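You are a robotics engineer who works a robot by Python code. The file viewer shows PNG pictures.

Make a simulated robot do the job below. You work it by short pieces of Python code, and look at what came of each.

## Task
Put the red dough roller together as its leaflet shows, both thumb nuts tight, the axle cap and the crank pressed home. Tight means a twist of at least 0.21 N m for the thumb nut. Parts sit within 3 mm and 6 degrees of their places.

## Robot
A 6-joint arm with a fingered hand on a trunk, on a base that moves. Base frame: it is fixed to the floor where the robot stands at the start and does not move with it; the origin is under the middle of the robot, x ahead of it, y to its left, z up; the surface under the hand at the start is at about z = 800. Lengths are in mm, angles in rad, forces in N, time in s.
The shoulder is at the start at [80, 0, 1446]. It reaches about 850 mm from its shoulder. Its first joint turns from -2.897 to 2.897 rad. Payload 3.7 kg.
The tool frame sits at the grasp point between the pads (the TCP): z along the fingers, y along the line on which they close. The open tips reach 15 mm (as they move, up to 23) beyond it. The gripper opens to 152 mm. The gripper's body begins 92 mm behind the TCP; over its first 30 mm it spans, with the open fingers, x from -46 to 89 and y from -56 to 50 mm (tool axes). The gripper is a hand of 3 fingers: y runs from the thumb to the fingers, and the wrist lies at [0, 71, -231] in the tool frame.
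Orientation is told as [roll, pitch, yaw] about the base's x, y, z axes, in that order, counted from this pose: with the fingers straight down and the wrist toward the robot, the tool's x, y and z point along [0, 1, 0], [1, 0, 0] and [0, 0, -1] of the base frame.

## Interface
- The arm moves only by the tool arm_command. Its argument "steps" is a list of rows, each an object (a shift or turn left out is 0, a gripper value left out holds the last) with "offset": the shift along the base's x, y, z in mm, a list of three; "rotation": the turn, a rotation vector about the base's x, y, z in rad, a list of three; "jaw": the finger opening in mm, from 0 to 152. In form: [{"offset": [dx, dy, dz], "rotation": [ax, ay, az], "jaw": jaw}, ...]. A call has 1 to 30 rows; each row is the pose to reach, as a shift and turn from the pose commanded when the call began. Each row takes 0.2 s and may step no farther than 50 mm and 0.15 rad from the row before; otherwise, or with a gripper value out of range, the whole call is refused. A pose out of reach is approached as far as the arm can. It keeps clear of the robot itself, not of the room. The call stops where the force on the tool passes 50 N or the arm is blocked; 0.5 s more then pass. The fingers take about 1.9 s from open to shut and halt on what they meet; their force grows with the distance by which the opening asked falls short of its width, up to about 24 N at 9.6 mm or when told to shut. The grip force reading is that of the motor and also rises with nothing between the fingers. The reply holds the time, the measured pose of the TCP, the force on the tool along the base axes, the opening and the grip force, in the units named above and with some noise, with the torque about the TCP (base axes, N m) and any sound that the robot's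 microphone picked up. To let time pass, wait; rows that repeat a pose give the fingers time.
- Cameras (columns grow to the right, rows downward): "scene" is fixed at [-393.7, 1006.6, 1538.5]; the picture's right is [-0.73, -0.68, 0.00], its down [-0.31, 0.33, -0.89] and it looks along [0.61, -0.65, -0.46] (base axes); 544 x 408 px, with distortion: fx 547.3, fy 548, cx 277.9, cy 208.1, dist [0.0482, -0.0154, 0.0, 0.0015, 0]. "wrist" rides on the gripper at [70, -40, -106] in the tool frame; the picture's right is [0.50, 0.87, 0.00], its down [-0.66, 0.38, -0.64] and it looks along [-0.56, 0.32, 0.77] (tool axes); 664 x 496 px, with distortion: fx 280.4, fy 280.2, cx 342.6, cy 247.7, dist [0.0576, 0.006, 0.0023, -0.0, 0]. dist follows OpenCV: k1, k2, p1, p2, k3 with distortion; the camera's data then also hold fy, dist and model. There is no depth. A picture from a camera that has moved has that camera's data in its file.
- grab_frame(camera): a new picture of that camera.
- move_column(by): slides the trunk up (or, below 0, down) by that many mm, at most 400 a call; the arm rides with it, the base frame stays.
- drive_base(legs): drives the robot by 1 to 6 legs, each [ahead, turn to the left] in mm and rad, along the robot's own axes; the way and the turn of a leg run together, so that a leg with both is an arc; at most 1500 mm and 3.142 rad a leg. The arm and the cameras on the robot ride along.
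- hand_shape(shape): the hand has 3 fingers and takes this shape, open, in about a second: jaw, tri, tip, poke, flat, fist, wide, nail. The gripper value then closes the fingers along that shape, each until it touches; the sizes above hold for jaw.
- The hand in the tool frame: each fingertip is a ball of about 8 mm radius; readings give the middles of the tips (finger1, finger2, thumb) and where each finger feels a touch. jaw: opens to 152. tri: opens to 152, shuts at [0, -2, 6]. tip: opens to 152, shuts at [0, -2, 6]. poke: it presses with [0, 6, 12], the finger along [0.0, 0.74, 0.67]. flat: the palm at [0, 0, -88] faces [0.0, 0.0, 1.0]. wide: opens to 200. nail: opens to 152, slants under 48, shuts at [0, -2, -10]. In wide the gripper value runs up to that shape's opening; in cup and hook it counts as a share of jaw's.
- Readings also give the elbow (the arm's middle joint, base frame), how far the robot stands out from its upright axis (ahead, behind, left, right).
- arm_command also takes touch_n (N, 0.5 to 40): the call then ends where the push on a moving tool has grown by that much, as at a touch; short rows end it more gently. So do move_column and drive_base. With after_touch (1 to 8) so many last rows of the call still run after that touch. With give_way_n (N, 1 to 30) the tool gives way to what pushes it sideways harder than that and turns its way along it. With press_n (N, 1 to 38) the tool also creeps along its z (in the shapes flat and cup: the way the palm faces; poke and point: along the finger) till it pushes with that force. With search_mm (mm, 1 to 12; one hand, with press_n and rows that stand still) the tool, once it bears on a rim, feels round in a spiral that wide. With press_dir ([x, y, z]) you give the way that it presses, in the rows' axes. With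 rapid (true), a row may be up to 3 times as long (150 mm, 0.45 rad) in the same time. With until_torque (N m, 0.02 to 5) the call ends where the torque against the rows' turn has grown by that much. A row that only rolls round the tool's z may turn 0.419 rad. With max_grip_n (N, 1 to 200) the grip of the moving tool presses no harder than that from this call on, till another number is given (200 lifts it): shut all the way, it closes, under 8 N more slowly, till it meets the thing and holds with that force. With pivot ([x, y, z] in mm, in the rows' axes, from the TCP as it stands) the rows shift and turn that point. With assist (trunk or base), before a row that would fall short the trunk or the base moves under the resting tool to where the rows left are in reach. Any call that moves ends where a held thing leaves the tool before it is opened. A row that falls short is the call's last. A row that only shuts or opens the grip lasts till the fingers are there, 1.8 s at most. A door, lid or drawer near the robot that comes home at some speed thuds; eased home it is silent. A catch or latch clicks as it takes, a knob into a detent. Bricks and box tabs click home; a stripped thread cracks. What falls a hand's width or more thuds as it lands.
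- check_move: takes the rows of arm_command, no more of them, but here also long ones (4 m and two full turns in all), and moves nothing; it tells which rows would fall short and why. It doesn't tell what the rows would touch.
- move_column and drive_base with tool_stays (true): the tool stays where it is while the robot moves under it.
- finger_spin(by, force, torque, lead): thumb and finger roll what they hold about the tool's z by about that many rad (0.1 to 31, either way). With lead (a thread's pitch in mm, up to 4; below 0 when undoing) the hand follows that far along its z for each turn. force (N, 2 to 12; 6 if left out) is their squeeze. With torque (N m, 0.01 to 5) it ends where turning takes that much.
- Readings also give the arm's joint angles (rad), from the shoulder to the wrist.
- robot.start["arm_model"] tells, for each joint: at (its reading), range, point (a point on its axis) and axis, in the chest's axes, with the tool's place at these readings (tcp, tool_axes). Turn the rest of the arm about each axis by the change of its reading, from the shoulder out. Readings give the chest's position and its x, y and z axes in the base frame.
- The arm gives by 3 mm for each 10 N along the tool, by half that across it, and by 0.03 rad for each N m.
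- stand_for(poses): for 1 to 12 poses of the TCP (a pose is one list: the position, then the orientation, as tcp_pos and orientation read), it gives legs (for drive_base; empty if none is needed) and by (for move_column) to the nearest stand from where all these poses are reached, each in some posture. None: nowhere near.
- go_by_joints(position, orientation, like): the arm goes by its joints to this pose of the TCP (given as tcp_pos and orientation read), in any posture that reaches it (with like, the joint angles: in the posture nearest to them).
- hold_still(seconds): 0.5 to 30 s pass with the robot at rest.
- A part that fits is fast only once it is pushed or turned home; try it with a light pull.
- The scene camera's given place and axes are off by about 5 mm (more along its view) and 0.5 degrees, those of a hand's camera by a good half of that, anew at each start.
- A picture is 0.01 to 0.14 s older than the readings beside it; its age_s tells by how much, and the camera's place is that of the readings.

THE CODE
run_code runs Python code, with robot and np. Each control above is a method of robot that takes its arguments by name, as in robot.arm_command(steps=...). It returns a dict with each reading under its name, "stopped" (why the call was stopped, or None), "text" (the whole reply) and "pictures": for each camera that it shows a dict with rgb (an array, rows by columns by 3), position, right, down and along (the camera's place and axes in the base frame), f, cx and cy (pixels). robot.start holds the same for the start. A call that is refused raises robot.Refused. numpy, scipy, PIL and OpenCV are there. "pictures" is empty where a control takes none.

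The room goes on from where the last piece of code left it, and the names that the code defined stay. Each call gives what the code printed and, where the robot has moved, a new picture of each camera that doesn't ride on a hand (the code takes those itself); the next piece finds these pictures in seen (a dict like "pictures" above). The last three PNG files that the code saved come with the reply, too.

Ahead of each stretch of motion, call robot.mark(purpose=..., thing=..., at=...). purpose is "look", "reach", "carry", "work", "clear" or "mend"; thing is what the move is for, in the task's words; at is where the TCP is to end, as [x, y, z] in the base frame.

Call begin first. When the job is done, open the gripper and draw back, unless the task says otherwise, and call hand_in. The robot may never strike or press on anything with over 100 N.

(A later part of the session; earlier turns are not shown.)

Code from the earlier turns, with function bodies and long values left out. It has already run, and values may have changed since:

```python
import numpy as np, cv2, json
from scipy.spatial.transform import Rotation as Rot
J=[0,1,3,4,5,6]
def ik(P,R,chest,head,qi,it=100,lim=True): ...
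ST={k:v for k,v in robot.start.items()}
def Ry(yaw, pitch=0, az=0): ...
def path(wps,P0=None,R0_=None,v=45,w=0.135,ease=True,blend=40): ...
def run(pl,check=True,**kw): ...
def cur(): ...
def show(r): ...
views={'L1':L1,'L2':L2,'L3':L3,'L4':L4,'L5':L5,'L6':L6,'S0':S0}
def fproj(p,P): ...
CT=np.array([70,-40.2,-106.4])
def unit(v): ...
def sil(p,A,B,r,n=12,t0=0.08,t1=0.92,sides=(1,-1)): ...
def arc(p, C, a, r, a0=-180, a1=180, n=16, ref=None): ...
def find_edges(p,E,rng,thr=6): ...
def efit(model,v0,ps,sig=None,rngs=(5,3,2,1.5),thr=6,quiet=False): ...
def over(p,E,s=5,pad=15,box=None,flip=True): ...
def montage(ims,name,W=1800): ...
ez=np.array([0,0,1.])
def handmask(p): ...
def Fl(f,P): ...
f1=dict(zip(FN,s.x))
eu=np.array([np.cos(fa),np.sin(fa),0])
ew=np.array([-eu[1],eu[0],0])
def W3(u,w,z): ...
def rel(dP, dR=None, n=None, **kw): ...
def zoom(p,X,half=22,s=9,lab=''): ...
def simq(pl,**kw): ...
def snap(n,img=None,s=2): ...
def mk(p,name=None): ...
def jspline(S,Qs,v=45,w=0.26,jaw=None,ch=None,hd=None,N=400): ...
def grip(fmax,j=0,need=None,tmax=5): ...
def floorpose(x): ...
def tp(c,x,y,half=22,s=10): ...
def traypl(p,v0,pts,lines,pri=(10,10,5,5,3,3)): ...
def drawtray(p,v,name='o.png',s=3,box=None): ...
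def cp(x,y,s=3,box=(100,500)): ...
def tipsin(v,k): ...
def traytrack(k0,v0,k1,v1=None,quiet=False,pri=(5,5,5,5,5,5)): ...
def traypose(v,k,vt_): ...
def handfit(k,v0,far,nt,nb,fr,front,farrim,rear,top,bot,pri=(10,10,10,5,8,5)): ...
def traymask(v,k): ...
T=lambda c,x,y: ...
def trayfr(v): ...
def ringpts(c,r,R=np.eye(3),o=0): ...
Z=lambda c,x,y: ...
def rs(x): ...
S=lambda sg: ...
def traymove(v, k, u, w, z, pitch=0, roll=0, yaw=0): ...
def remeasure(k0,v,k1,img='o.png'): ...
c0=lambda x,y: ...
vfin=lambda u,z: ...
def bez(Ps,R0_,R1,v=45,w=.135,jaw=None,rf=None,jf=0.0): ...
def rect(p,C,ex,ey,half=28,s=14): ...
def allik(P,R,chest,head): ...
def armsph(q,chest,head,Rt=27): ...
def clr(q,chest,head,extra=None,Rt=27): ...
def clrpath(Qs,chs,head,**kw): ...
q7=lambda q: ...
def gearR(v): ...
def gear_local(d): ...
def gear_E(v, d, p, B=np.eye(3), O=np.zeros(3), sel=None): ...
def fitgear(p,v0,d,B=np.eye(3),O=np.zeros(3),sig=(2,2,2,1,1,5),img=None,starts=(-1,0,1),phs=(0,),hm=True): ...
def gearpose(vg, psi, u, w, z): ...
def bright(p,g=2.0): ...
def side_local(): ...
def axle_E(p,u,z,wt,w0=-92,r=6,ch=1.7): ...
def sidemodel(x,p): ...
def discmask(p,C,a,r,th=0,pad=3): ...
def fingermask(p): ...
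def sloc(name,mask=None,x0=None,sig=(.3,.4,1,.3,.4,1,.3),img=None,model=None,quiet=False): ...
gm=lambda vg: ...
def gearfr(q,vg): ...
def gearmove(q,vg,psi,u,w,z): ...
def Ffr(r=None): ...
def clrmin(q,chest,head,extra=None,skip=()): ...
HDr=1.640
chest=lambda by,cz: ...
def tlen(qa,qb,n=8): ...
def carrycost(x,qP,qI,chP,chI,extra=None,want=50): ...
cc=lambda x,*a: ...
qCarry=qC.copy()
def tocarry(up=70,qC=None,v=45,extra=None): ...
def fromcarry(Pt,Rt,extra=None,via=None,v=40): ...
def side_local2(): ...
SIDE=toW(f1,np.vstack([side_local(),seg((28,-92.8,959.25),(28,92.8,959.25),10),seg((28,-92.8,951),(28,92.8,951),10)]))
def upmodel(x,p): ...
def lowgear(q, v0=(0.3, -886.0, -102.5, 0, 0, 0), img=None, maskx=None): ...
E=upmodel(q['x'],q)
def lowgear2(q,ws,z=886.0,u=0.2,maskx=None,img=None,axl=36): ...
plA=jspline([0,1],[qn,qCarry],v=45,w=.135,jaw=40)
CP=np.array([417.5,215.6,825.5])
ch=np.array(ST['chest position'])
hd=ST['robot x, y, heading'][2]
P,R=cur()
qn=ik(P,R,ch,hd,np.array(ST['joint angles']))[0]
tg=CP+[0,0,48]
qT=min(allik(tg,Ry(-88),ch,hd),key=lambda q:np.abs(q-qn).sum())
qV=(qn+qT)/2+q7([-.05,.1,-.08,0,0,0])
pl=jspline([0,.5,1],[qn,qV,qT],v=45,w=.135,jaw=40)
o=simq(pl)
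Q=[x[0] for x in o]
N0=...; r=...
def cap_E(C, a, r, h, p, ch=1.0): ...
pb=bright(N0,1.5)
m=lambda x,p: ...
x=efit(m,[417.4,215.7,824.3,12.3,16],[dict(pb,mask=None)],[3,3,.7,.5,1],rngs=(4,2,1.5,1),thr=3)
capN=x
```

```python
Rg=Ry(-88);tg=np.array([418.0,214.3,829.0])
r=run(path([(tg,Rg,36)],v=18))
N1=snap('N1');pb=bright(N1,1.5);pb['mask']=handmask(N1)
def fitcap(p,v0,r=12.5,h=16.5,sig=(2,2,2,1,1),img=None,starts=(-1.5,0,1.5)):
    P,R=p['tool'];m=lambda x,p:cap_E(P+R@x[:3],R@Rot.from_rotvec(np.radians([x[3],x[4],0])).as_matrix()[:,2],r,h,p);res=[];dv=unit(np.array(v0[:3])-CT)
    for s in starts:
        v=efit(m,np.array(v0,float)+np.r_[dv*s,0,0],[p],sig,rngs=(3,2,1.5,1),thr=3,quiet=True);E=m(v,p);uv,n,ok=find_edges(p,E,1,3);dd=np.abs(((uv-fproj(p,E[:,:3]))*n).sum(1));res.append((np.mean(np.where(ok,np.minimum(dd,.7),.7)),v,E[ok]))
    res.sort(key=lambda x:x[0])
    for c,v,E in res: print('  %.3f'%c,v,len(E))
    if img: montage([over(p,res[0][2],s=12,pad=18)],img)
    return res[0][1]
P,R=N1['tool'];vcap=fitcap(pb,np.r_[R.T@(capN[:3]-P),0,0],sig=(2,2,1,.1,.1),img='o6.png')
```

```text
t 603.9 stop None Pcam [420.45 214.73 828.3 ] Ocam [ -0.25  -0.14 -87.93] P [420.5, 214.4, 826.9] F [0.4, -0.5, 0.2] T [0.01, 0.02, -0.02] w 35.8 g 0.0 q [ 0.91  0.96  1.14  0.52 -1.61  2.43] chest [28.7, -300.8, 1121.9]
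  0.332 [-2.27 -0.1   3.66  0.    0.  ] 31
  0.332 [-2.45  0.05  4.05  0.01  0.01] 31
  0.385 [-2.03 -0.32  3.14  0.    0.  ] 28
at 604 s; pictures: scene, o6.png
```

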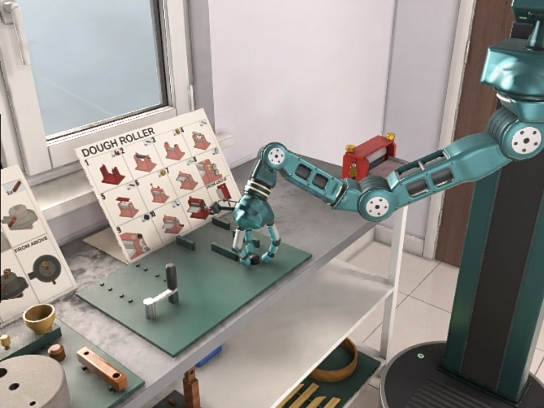

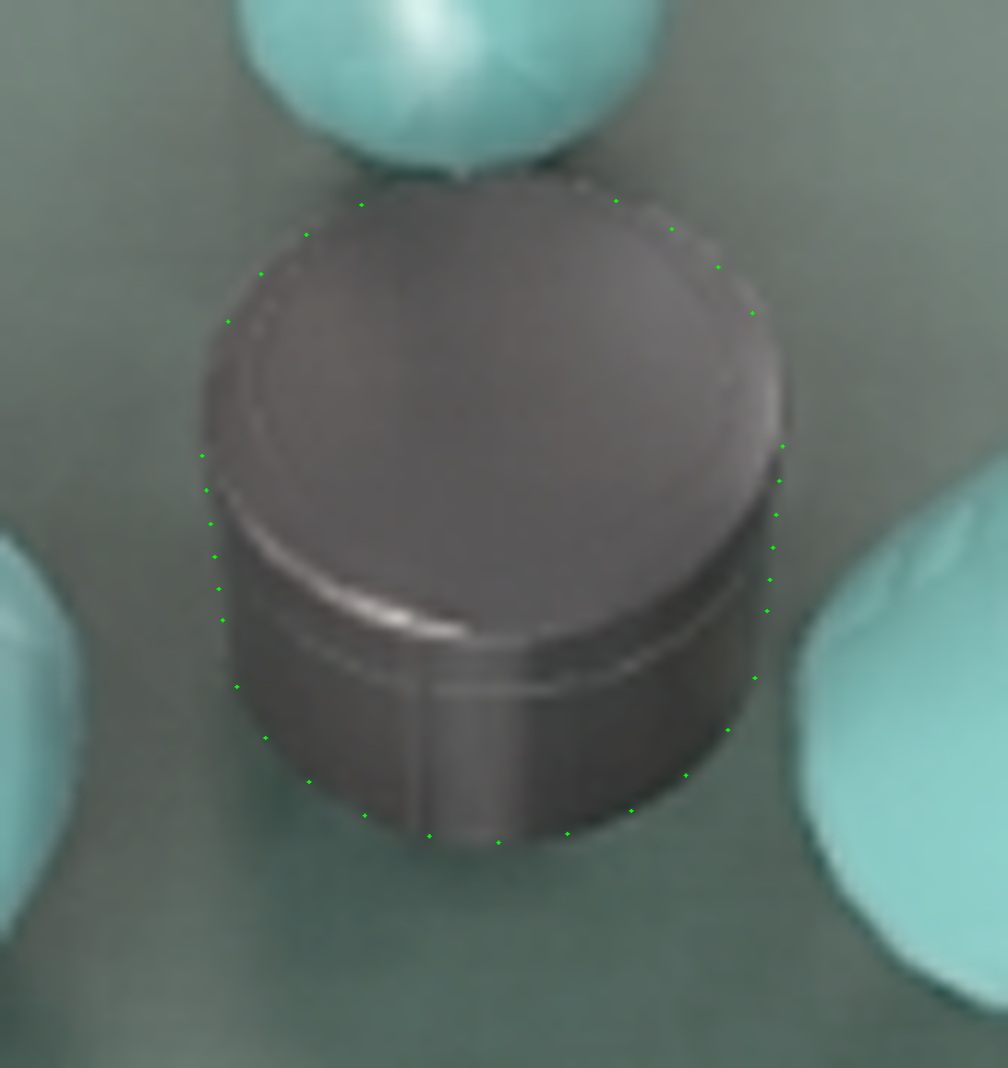

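```python
P,R=N1['tool'];d=R@np.array([-2.3,0,3.2])
r=robot.arm_command(steps=[{'offset':(d*.6).tolist(),'jaw':32},{'offset':d.tolist(),'jaw':29}]);show(r)
r=grip(16)
N2=snap('N2');pb=bright(N2,1.5);pb['mask']=handmask(N2);vcap=fitcap(pb,[0,0,.6,0,0],sig=(2,2,1.5,.7,.7),img='o7.png')
```

```text
t 604.7 stop None Pcam [417.79 215.69 826.08] Ocam [ -0.13  -0.03 -87.9 ] P [418.3, 213.9, 827.2] F [-0.4, -0.1, -0.2] T [0.02, -0.02, 0.02] w 30.3 g 0.0 q [ 0.91  0.96  1.15  0.51 -1.61  2.43] chest [28.7, -300.8, 1121.9]
t 605.8 stop None Pcam [417.99 215.7  826.17] Ocam [ -0.12  -0.03 -87.91] P [418.4, 213.9, 827.4] F [-0.9, -0.7, 0.4] T [-0.02, 0.0, -0.02] w 20.0 g 16.3 q [ 0.91  0.96  1.15  0.51 -1.61  2.43] chest [28.7, -300.8, 1121.9]
   > mean force: [0.08, 0.12, -0.06]
   > touch: [[11.4, 6.0, 5.6], [-10.6, 5.3, 5.0], [-0.3, -12.5, 4.8]]
tips [[16.2, 9.2, 6.1], [-14.9, 8.6, 6.4], [0.2, -17.0, 5.4]]
  0.555 [ 0.07  0.68 -0.72  0.07  0.02] 10
  0.570 [ 0.36  0.52 -1.17 -0.03 -0.01] 9
  0.570 [ 0.25  0.6  -0.98 -0.01  0.05] 9
at 606 s; pictures: scene, o7.png
```

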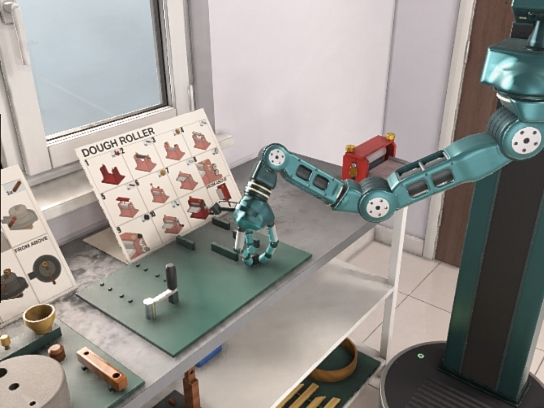

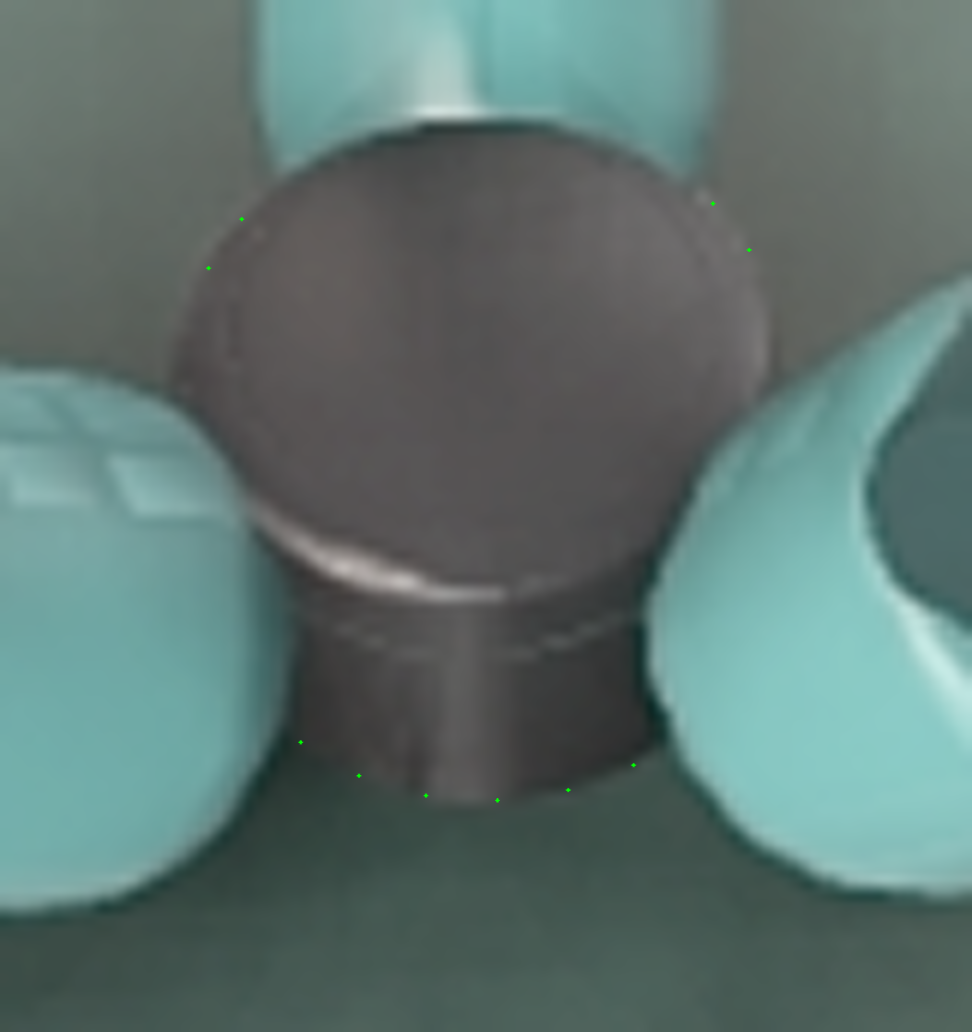

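```python
pb['mask']=None;vcap=fitcap(pb,[0,0,1.2,0,0],sig=(2,2,1.5,.5,.5))
ch=np.array(ST['chest position']);hd=ST['robot x, y, heading'][2];P,R=cur();qn=ik(P,R,ch,hd,np.array(ST['joint angles']))[0];qU=ik(P+[0,0,60],R,ch,hd,qn)[0];qV=(qU+qCarry)/2+q7([-.05,.1,-.08,0,0,0])
pl=jspline([0,.15,.57,1],[qn,qU,qV,qCarry],v=45,w=.135);o=simq(pl);clrpath([x[0] for x in o[2:]],ch,hd)
robot.mark(purpose='carry',thing='axle cap',at=W3(0,-121,925).round(1).tolist())
r=run(pl)
if r and not r['stopped'] and r['grip_force']>10 and r['gripper_width']>16:
    r=robot.drive_base(legs=[[-338,-0.012]]);show(r);print(r['robot x, y, heading'])
N3=snap('N3','w.png');pb=bright(N3,1.5);pb['mask']=None;vcap3=fitcap(pb,[0,0,1.2,0,0],sig=(2,2,1.5,1.5,1.5),img='o8.png')
```

```text
0.299 [ 0.27  0.61 -0.93 -0.09  0.04] 31
  0.303 [ 0.26  0.63 -0.91 -0.04  0.03] 31
  0.303 [ 0.33  0.58 -1.02 -0.08 -0.01] 31
max err 0.0 qmin [ 0.9   0.98  0.69  0.51 -1.76  2.12] qmax [ 1.81  1.35  1.18  1.72 -1.64  2.49] elbow zmin [245. -16. 960.]
{'frame': (44, 6, 7), 'tray': (103, 7, 7), 'plate': (196, 5, 7), 'table': (77, 0, 81), 'axles': (146, 10, 7), 'gears': (129, 10, 7)}
t 608.9 stop None Pcam [ 582.45  -97.46 1087.75] Ocam [ -5.28  52.62 -90.57] P [582.3, -98.1, 1085.8] F [0.5, -0.7, -0.5] T [-0.06, -0.05, -0.03] w 21.0 g 15.9 q [ 1.82  1.34  0.71  1.73 -1.76  2.13] chest [28.6, -301.7, 1121.7]
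   > touch: [[11.6, 4.9, 4.0], [-9.6, 5.7, 3.4], [0.4, -13.8, 5.0]]
t 611.6 stop None Pcam [ 608.79 -441.36 1086.39] Ocam [ -5.38  52.58 -92.  ] P [608.1, -442.8, 1085.9] F [0.3, 0.8, 0.1] T [-0.01, 0.04, 0.0] w 21.8 g 16.1 q [ 1.82  1.35  0.7   1.72 -1.76  2.13] chest [49.2, -631.2, 1122.3]
   > touch: [[11.6, 5.6, 5.3], [-10.8, 6.1, 3.9], [-0.2, -12.7, 4.9]]
[50.8, -632.2, 1.621]
  0.305 [ 0.67  0.65 -1.39  2.61 -1.1 ] 30
  0.305 [ 0.67  0.59 -1.43  2.37 -0.91] 29
  0.358 [ 0.06  0.43 -0.75 -0.51  0.27] 28
at 612 s; pictures: scene, w.png, o8.png
```

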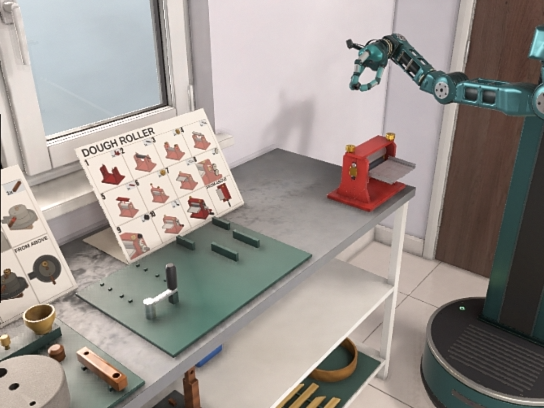

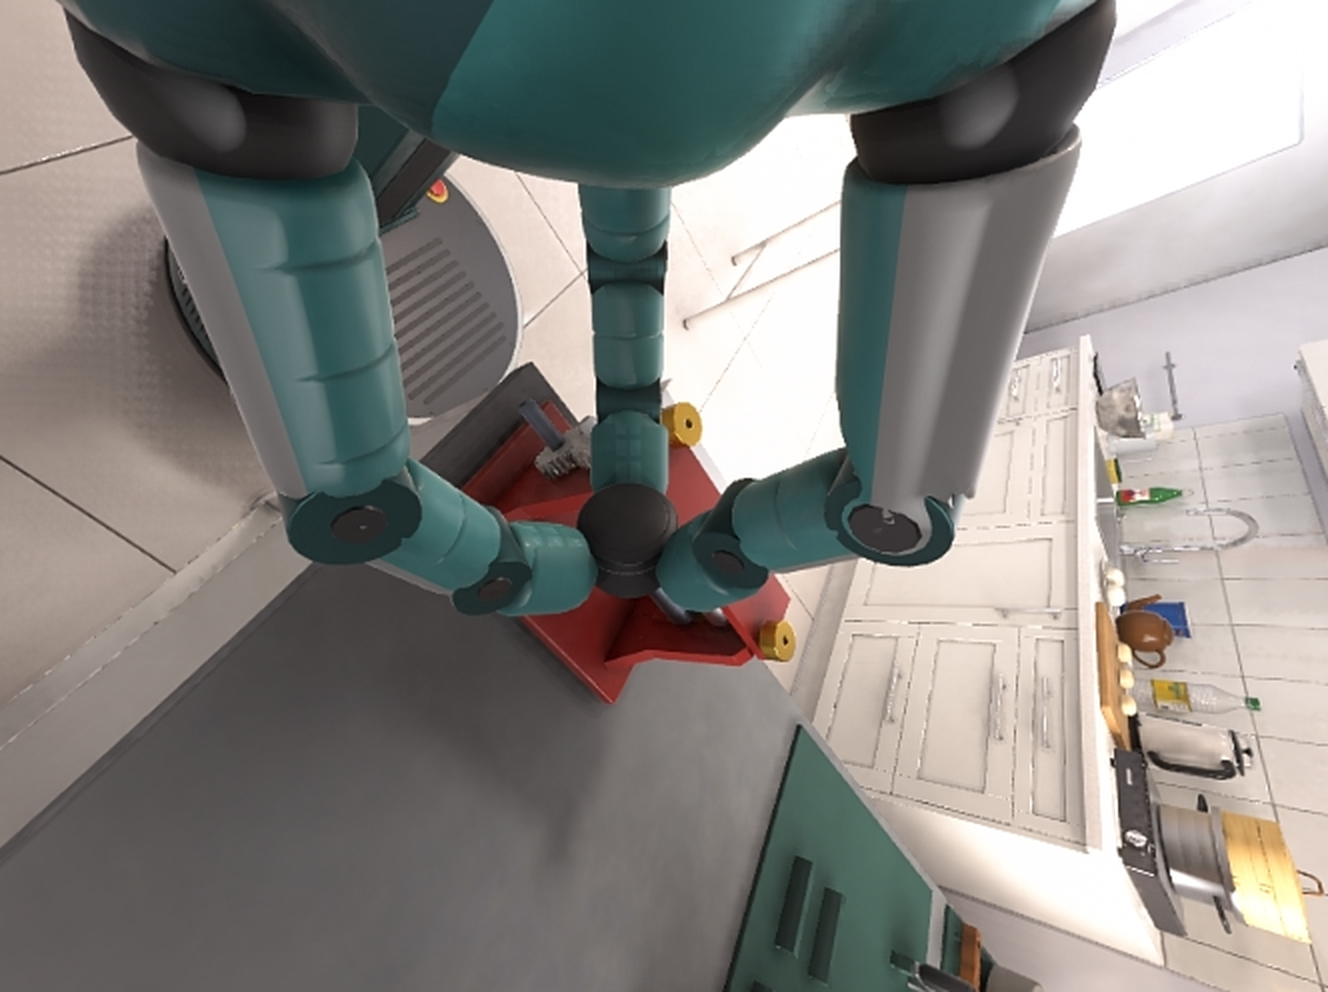

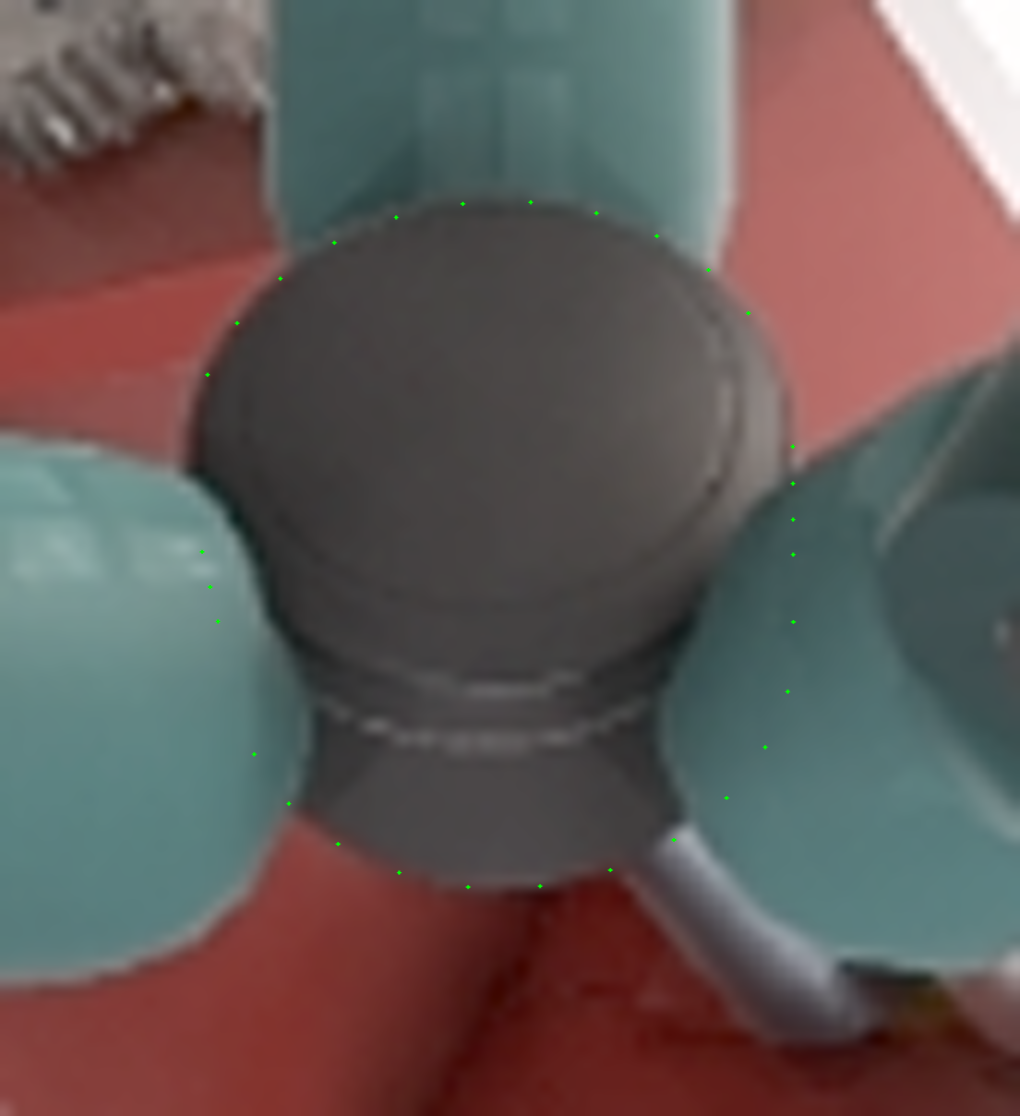

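```python
vcp=np.array([0.35,0.4,-0.8,0,0,0]);axv=np.array([0.3,886.0,-138.2,-0.1,924.9,-115.4,1.7])
pl=fromcarry(*gearpose(vcp,268,axv[3],-168,axv[4]))
r=run(pl)
cm=lambda p:discmask(p,p['tool'][0]+p['tool'][1]@vcp[:3],p['tool'][1][:,2],13,17)
snap('N4','w.png');q=sloc('N4',cm,sig=(.1,.1,.3,.3,.3,.5,.1),model=sidemodel,img='o9.png');gearfr(q,vcp)
```

```text
[ 1.95  0.49  1.27  2.34 -1.72  2.01]
max err 0.0 qmin [ 1.83  0.49  0.74  1.76 -1.75  2.01] qmax [ 1.95  1.29  1.27  2.34 -1.72  2.12] elbow zmin [ 227. -614.  838.]
{'frame': (41, 5, 81), 'tray': (69, 7, 81), 'plate': (99, 7, 81), 'table': (93, 7, 23), 'axles': (0, 6, 81), 'gears': (22, 5, 81)}
[[144.0, -150.0, 1073.0], [135.0, -153.0, 1049.0], [116.0, -156.0, 1016.0], [92.0, -160.0, 986.0], [64.0, -163.0, 961.0], [32.0, -165.0, 940.0], [10.0, -167.0, 929.0], [-0.0, -167.0, 925.0]]
t 613.7 stop None Pcam [ 462.14 -471.31  925.42] Ocam [ -87.44   87.98 -173.36] P [461.4, -471.5, 924.6] F [0.0, -0.4, -0.5] T [-0.01, 0.01, 0.01] w 21.5 g 15.9 q [ 1.96  0.49  1.27  2.34 -1.73  2.01] chest [49.2, -631.7, 1122.3]
   > touch: [[11.8, 5.9, 5.2], [-10.1, 5.9, 4.1], [-1.4, -12.3, 5.0]]
  0.349 shift [-2.71 -1.08  1.2 ] x [   0.3   886.   -138.2     0.53  925.   -114.38    1.82] n 166 med 0.19
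  0.350 shift [-2.72 -1.08  1.19] x [   0.3   886.   -138.2     0.53  925.   -114.38    1.82] n 166 med 0.20
  0.350 shift [-2.71 -1.07  1.2 ] x [   0.3   886.   -138.2     0.54  925.   -114.37    1.82] n 166 med 0.19
gear outer centre [  -2.06 -169.17  925.9 ] axis deg (u,z) [ 0.34 -0.06] tooth phase 13.3
at 614 s; pictures: scene, w.png, o9.png
```

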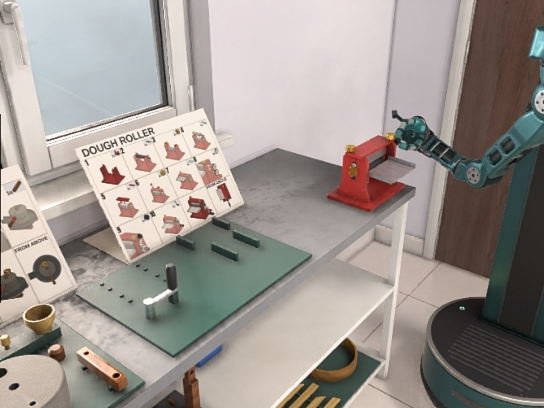

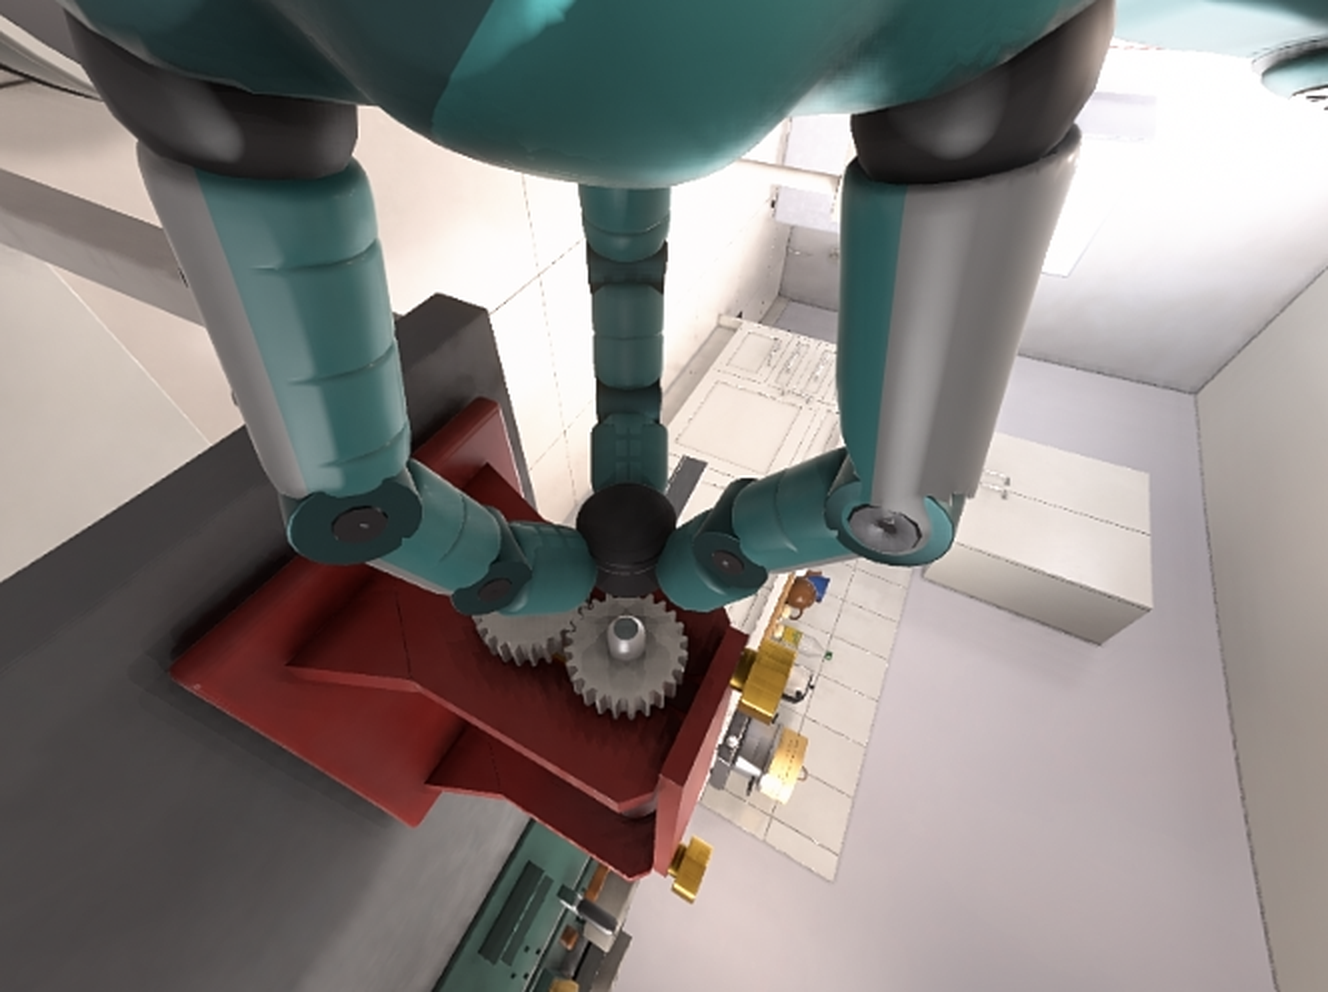

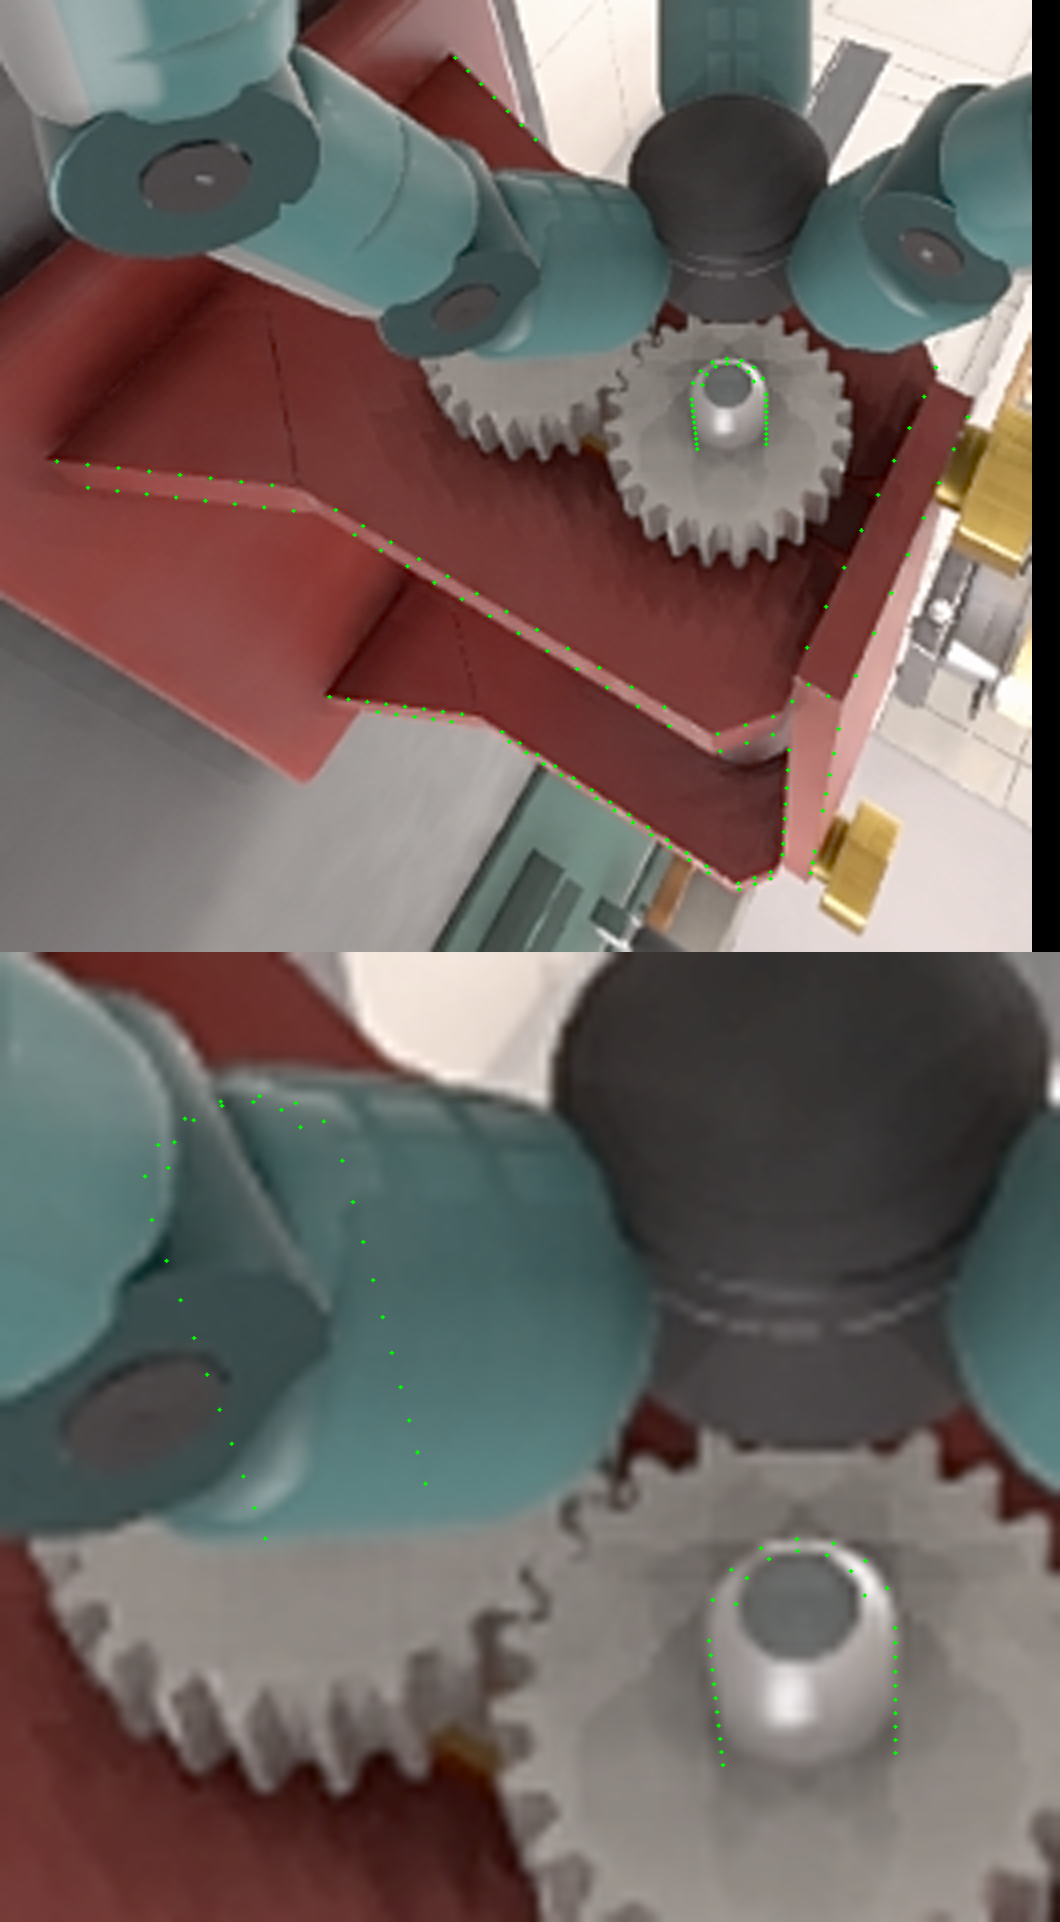

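```python
axv=np.array([0.3,886.0,-138.2,0.2,924.9,-114.8,1.8])
dP,dR=gearmove(q,vcp,268,axv[3],-136,axv[4])
r=rel(dP,dR,n=4)
snap('N5');q=sloc('N5',cm,sig=(.1,.1,.3,.1,.1,.3,.1),model=sidemodel);gearfr(q,vcp)
pb=dict(q,mask=None);vcap5=fitcap(pb,[0.3,0.4,-.8,0,0],sig=(1,1,1,1.5,1.5))
montage([over(q,sidemodel(q['x'],q),s=5,box=(250,100,470,320))],'p1.png')
```

```text
dP (u,w,z) [ 2.3 33.2 -1. ] dR deg [0.04 0.27 0.34]
t 615.0 stop None Pcam [ 461.37 -436.63  923.74] Ocam [-97.15  87.57 177.05] P [460.6, -438.8, 923.4] F [-0.3, -0.5, 0.5] T [0.0, 0.02, 0.02] w 21.6 g 16.1 q [ 1.89  0.46  1.33  2.32 -1.66  1.99] chest [49.1, -631.5, 1122.8]
   > touch: [[12.0, 5.8, 5.7], [-9.7, 5.6, 4.0], [-0.5, -12.2, 5.0]]
  0.369 shift [-2.52 -1.12  2.24] x [   0.22  886.05 -138.42    0.2   924.9  -114.8     1.78] n 155 med 0.16
  0.370 shift [-2.52 -1.12  2.25] x [   0.22  886.05 -138.41    0.2   924.9  -114.8     1.78] n 155 med 0.16
  0.370 shift [-2.52 -1.12  2.24] x [   0.22  886.05 -138.42    0.2   924.9  -114.8     1.78] n 155 med 0.17
gear outer centre [  -0.28 -134.65  925.24] axis deg (u,z) [0.21 0.26] tooth phase 12.8
  0.311 [ 0.12  0.9  -0.64  0.66 -0.03] 29
  0.315 [ 0.27  0.78 -0.79  0.28 -0.47] 29
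  0.327 [ 0.54  0.83 -1.06  0.9  -0.83] 30
at 615 s; pictures: scene, p1.png
```

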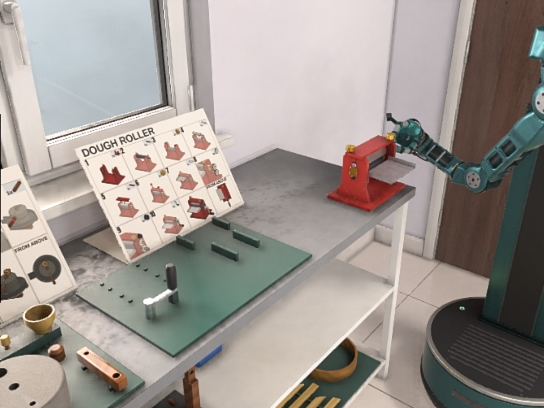

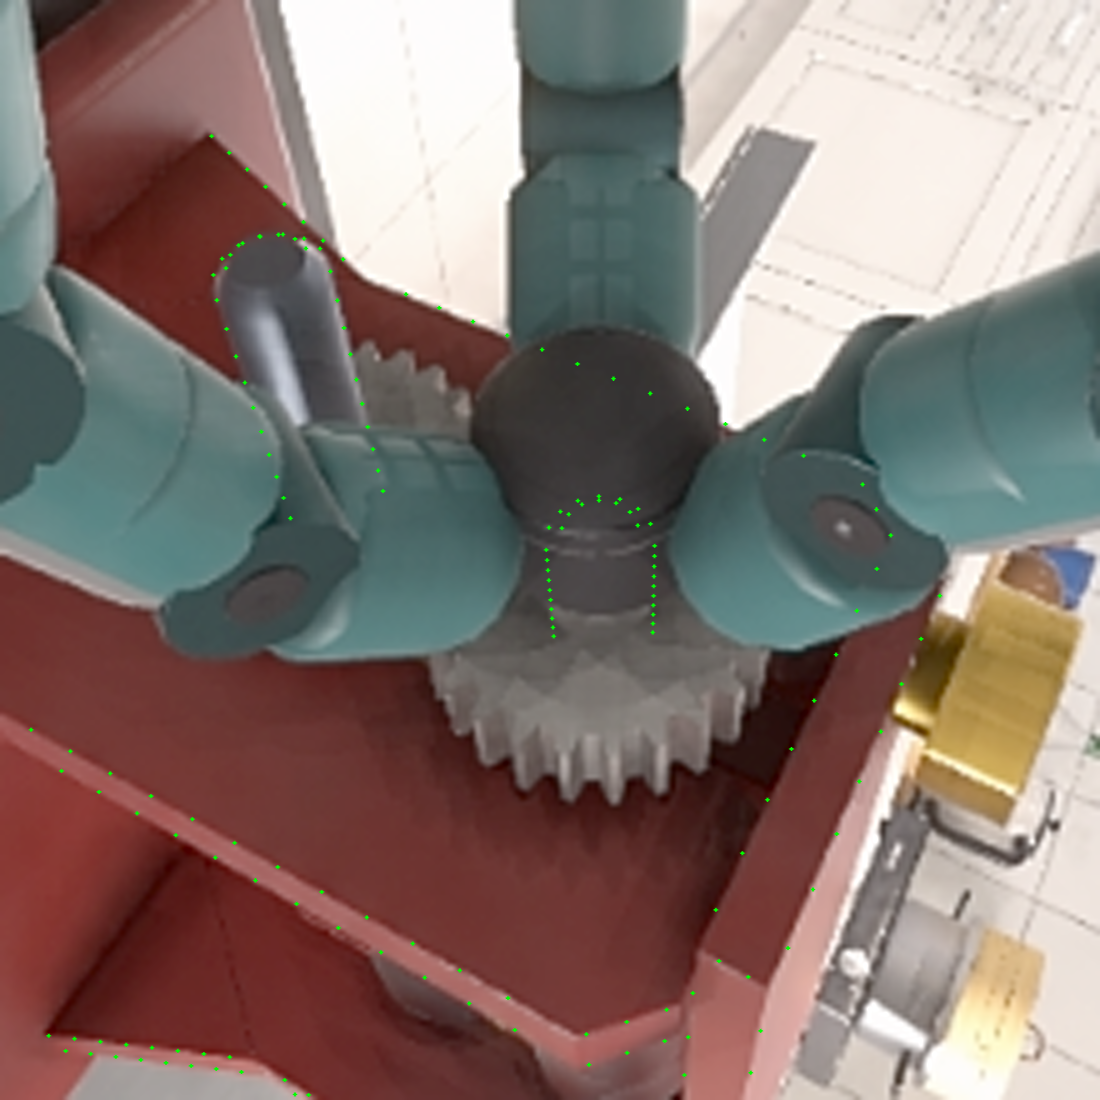

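```python
rows=[{'offset':(ew*d+0.4*eu).tolist()} for d in(2,4,6,8,10,12,14,16,17)]
r=robot.arm_command(steps=rows,touch_n=6);show(r);Ffr()
def capnow(k,img=None):
    snap(k);q=sloc(k,cm,sig=(.1,.1,.3,.1,.1,.3,.1),model=upmodel0,quiet=True);print('shift',q['position']-mk(views[k])['position'])
    v=fitcap(dict(q,mask=None),[0.3,0.6,-.8,0,0],sig=(.7,.7,2,1.5,1.5),starts=(0,));gearfr(q,np.r_[v,0]);print(ST['fingertips'])
    if img: montage([over(q,E[:1]*0+1e5,s=7,box=(270,160,430,310))],img)
    return q,v
upmodel0=lambda x,p:np.vstack([SIDE,axle_E(p,x[0],x[1],x[2],w0=-110,ch=x[6])])
q,v=capnow('N6','p2.png')
```

```text
t 617.3 stop None Pcam [ 461.35 -421.85  925.79] Ocam [-95.05  87.71 179.26] P [460.3, -423.9, 924.4] F [-1.9, 0.5, -0.7] T [-0.01, -0.02, 0.0] w 21.3 g 16.2 q [ 1.85  0.44  1.35  2.31 -1.63  1.97] chest [48.7, -631.6, 1122.8]
   > touch: [[10.5, 5.7, 4.9], [-10.6, 5.9, 4.1], [0.3, -12.5, 3.8]]
F (u,w,z) [-1.9  0.6 -0.7] T [-0.01 -0.02  0.  ]
shift [-2.64 -0.39  0.25]
  0.331 [ 0.34  1.   -1.67  1.18 -0.62] 29
gear outer centre [   0.74 -119.9   924.91] axis deg (u,z) [-0.42  1.45] tooth phase 12.9
[[14.9, 9.0, 4.1], [-14.8, 8.9, 4.5], [-0.2, -17.4, 4.8]]
at 617 s; pictures: scene, p2.png
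```

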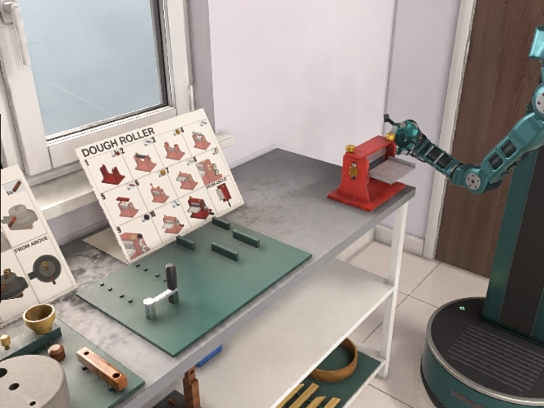

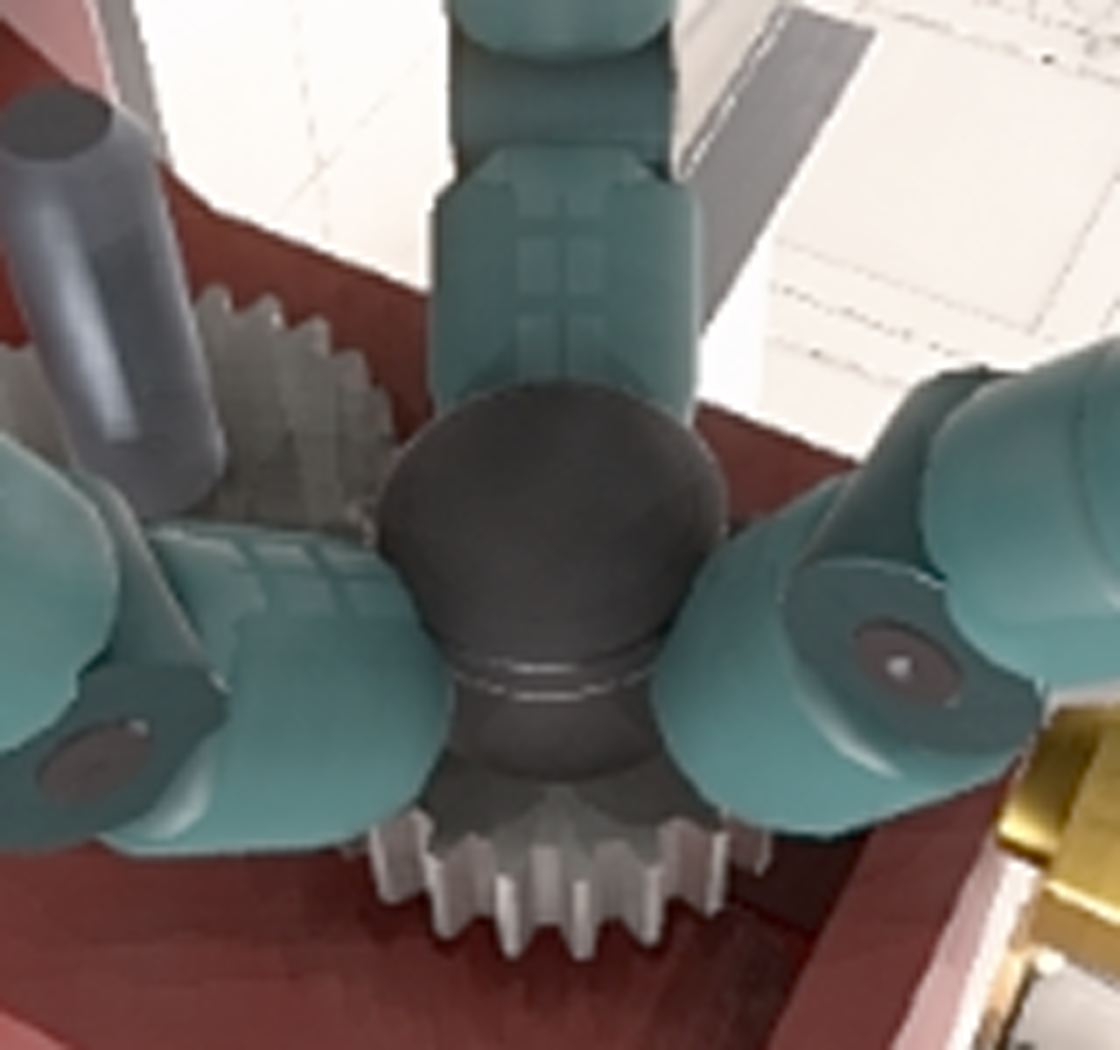

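```python
robot.mark(purpose='work',thing='axle cap',at=(cur()[0]+1.5*ew).round(1).tolist())
r=robot.arm_command(steps=[{}]*8,press_n=14);show(r);Ffr()
q,v=capnow('N7','p3.png')
```

```text
t 619.4 stop None Pcam [ 460.68 -418.71  924.61] Ocam [-95.1   87.56 178.97] P [460.4, -421.1, 923.9] F [-2.8, -13.6, -2.6] T [-0.11, -0.02, 0.03] w 22.2 g 16.1 q [ 1.84  0.44  1.36  2.31 -1.62  1.96] chest [48.4, -634.0, 1122.0]
   > mean force: [-2.42, -11.93, -2.55]
   > touch: [[10.4, 6.6, 5.5], [-10.6, 7.2, 7.0], [1.2, -11.6, 4.2]]
F (u,w,z) [ -3.8 -13.4  -2.6] T [-0.11 -0.01  0.03]
shift [-1.91 -1.28  1.93]
  0.358 [ 0.49  0.95 -3.08  1.32 -0.38] 31
gear outer centre [   0.88 -119.27  925.34] axis deg (u,z) [-0.08  1.58] tooth phase 12.8
[[14.9, 9.0, 4.1], [-14.8, 8.9, 4.5], [-0.2, -17.4, 4.8]]
at 619 s; pictures: scene, p3.png
```

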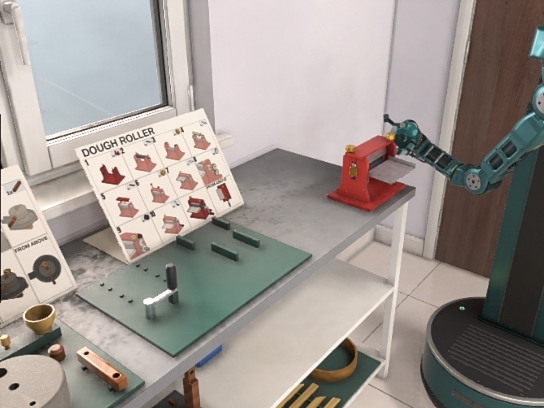

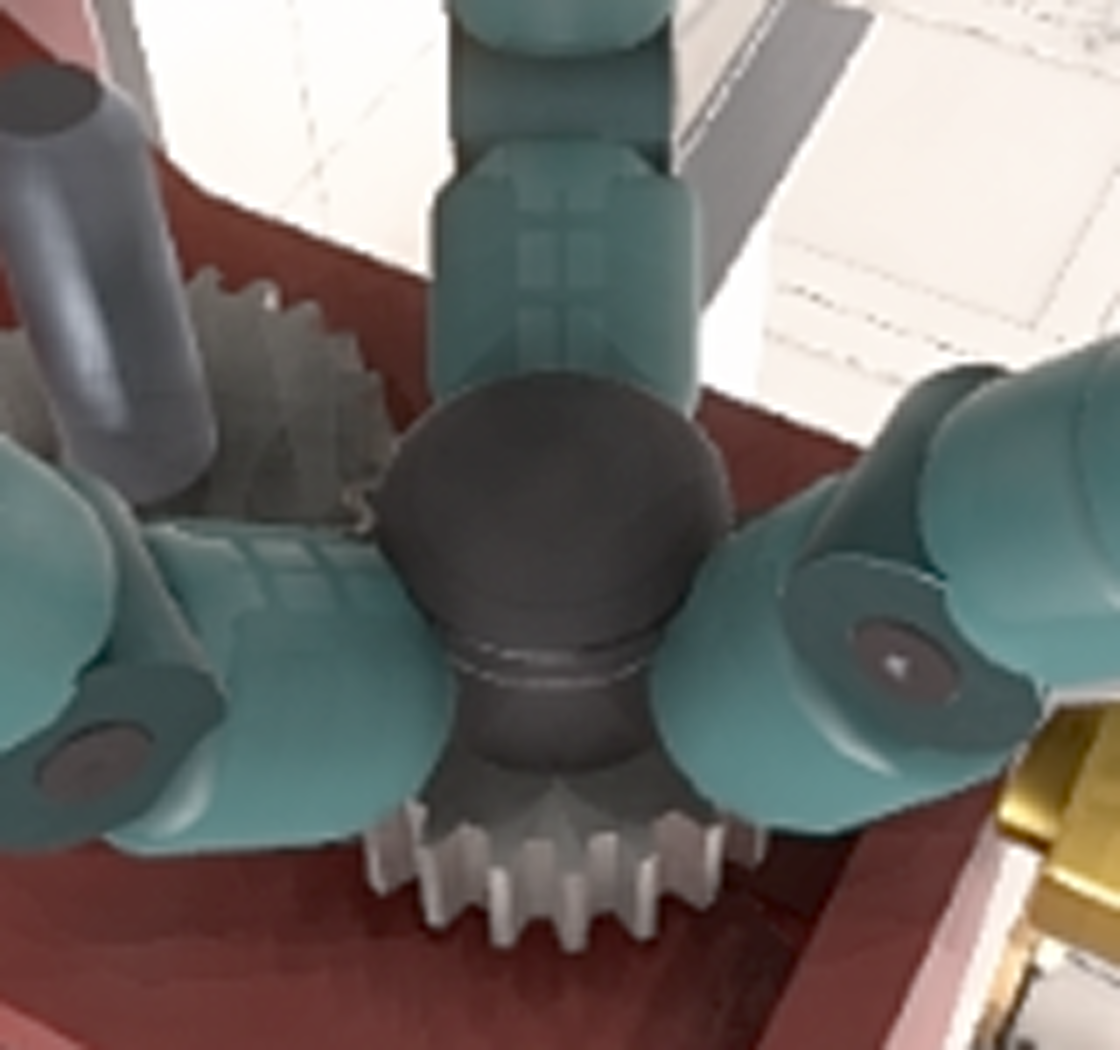

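```python
r=robot.arm_command(steps=[{'offset':(-ew*d).tolist()} for d in(2.5,5,5)]);show(r);Ffr()
r=robot.arm_command(steps=[{'offset':(-ew*d).tolist()} for d in(.8,1.6,2.4,3.2,4,4)],touch_n=3.5);show(r);Ffr()
q,v=capnow('N8','p4.png')
```

```text
t 620.5 stop None Pcam [ 460.85 -418.93  924.57] Ocam [-95.06  87.59 179.09] P [460.6, -421.3, 923.9] F [-3.1, -7.1, -2.1] T [-0.08, 0.0, 0.07] w 22.2 g 16.1 q [ 1.85  0.44  1.35  2.31 -1.62  1.97] chest [49.1, -633.4, 1121.3]
   > touch: [[11.5, 6.1, 5.5], [-10.5, 6.6, 6.4], [0.2, -12.0, 4.2]]
F (u,w,z) [-3.6 -6.9 -2.1] T [-0.08  0.01  0.07]
t 622.2 stop None Pcam [ 460.18 -421.04  925.1 ] Ocam [ -93.13   87.68 -178.78] P [460.1, -422.5, 923.4] F [-2.2, -0.1, -0.3] T [0.03, 0.0, 0.02] w 21.9 g 16.1 q [ 1.85  0.44  1.35  2.31 -1.63  1.97] chest [49.1, -631.4, 1121.5]
   > touch: [[10.7, 6.3, 4.6], [-10.9, 5.5, 3.8], [-0.4, -12.5, 4.3]]
F (u,w,z) [-2.2  0.1 -0.3] T [ 0.03 -0.    0.02]
shift [-1.32 -0.27  1.05]
  0.335 [ 0.37  0.9  -2.25  0.52 -0.71] 31
gear outer centre [   1.08 -119.5   925.13] axis deg (u,z) [-0.55  0.76] tooth phase 12.9
[[14.9, 9.0, 4.1], [-14.8, 8.9, 4.5], [-0.2, -17.4, 4.8]]
at 622 s; pictures: scene, p4.png
```

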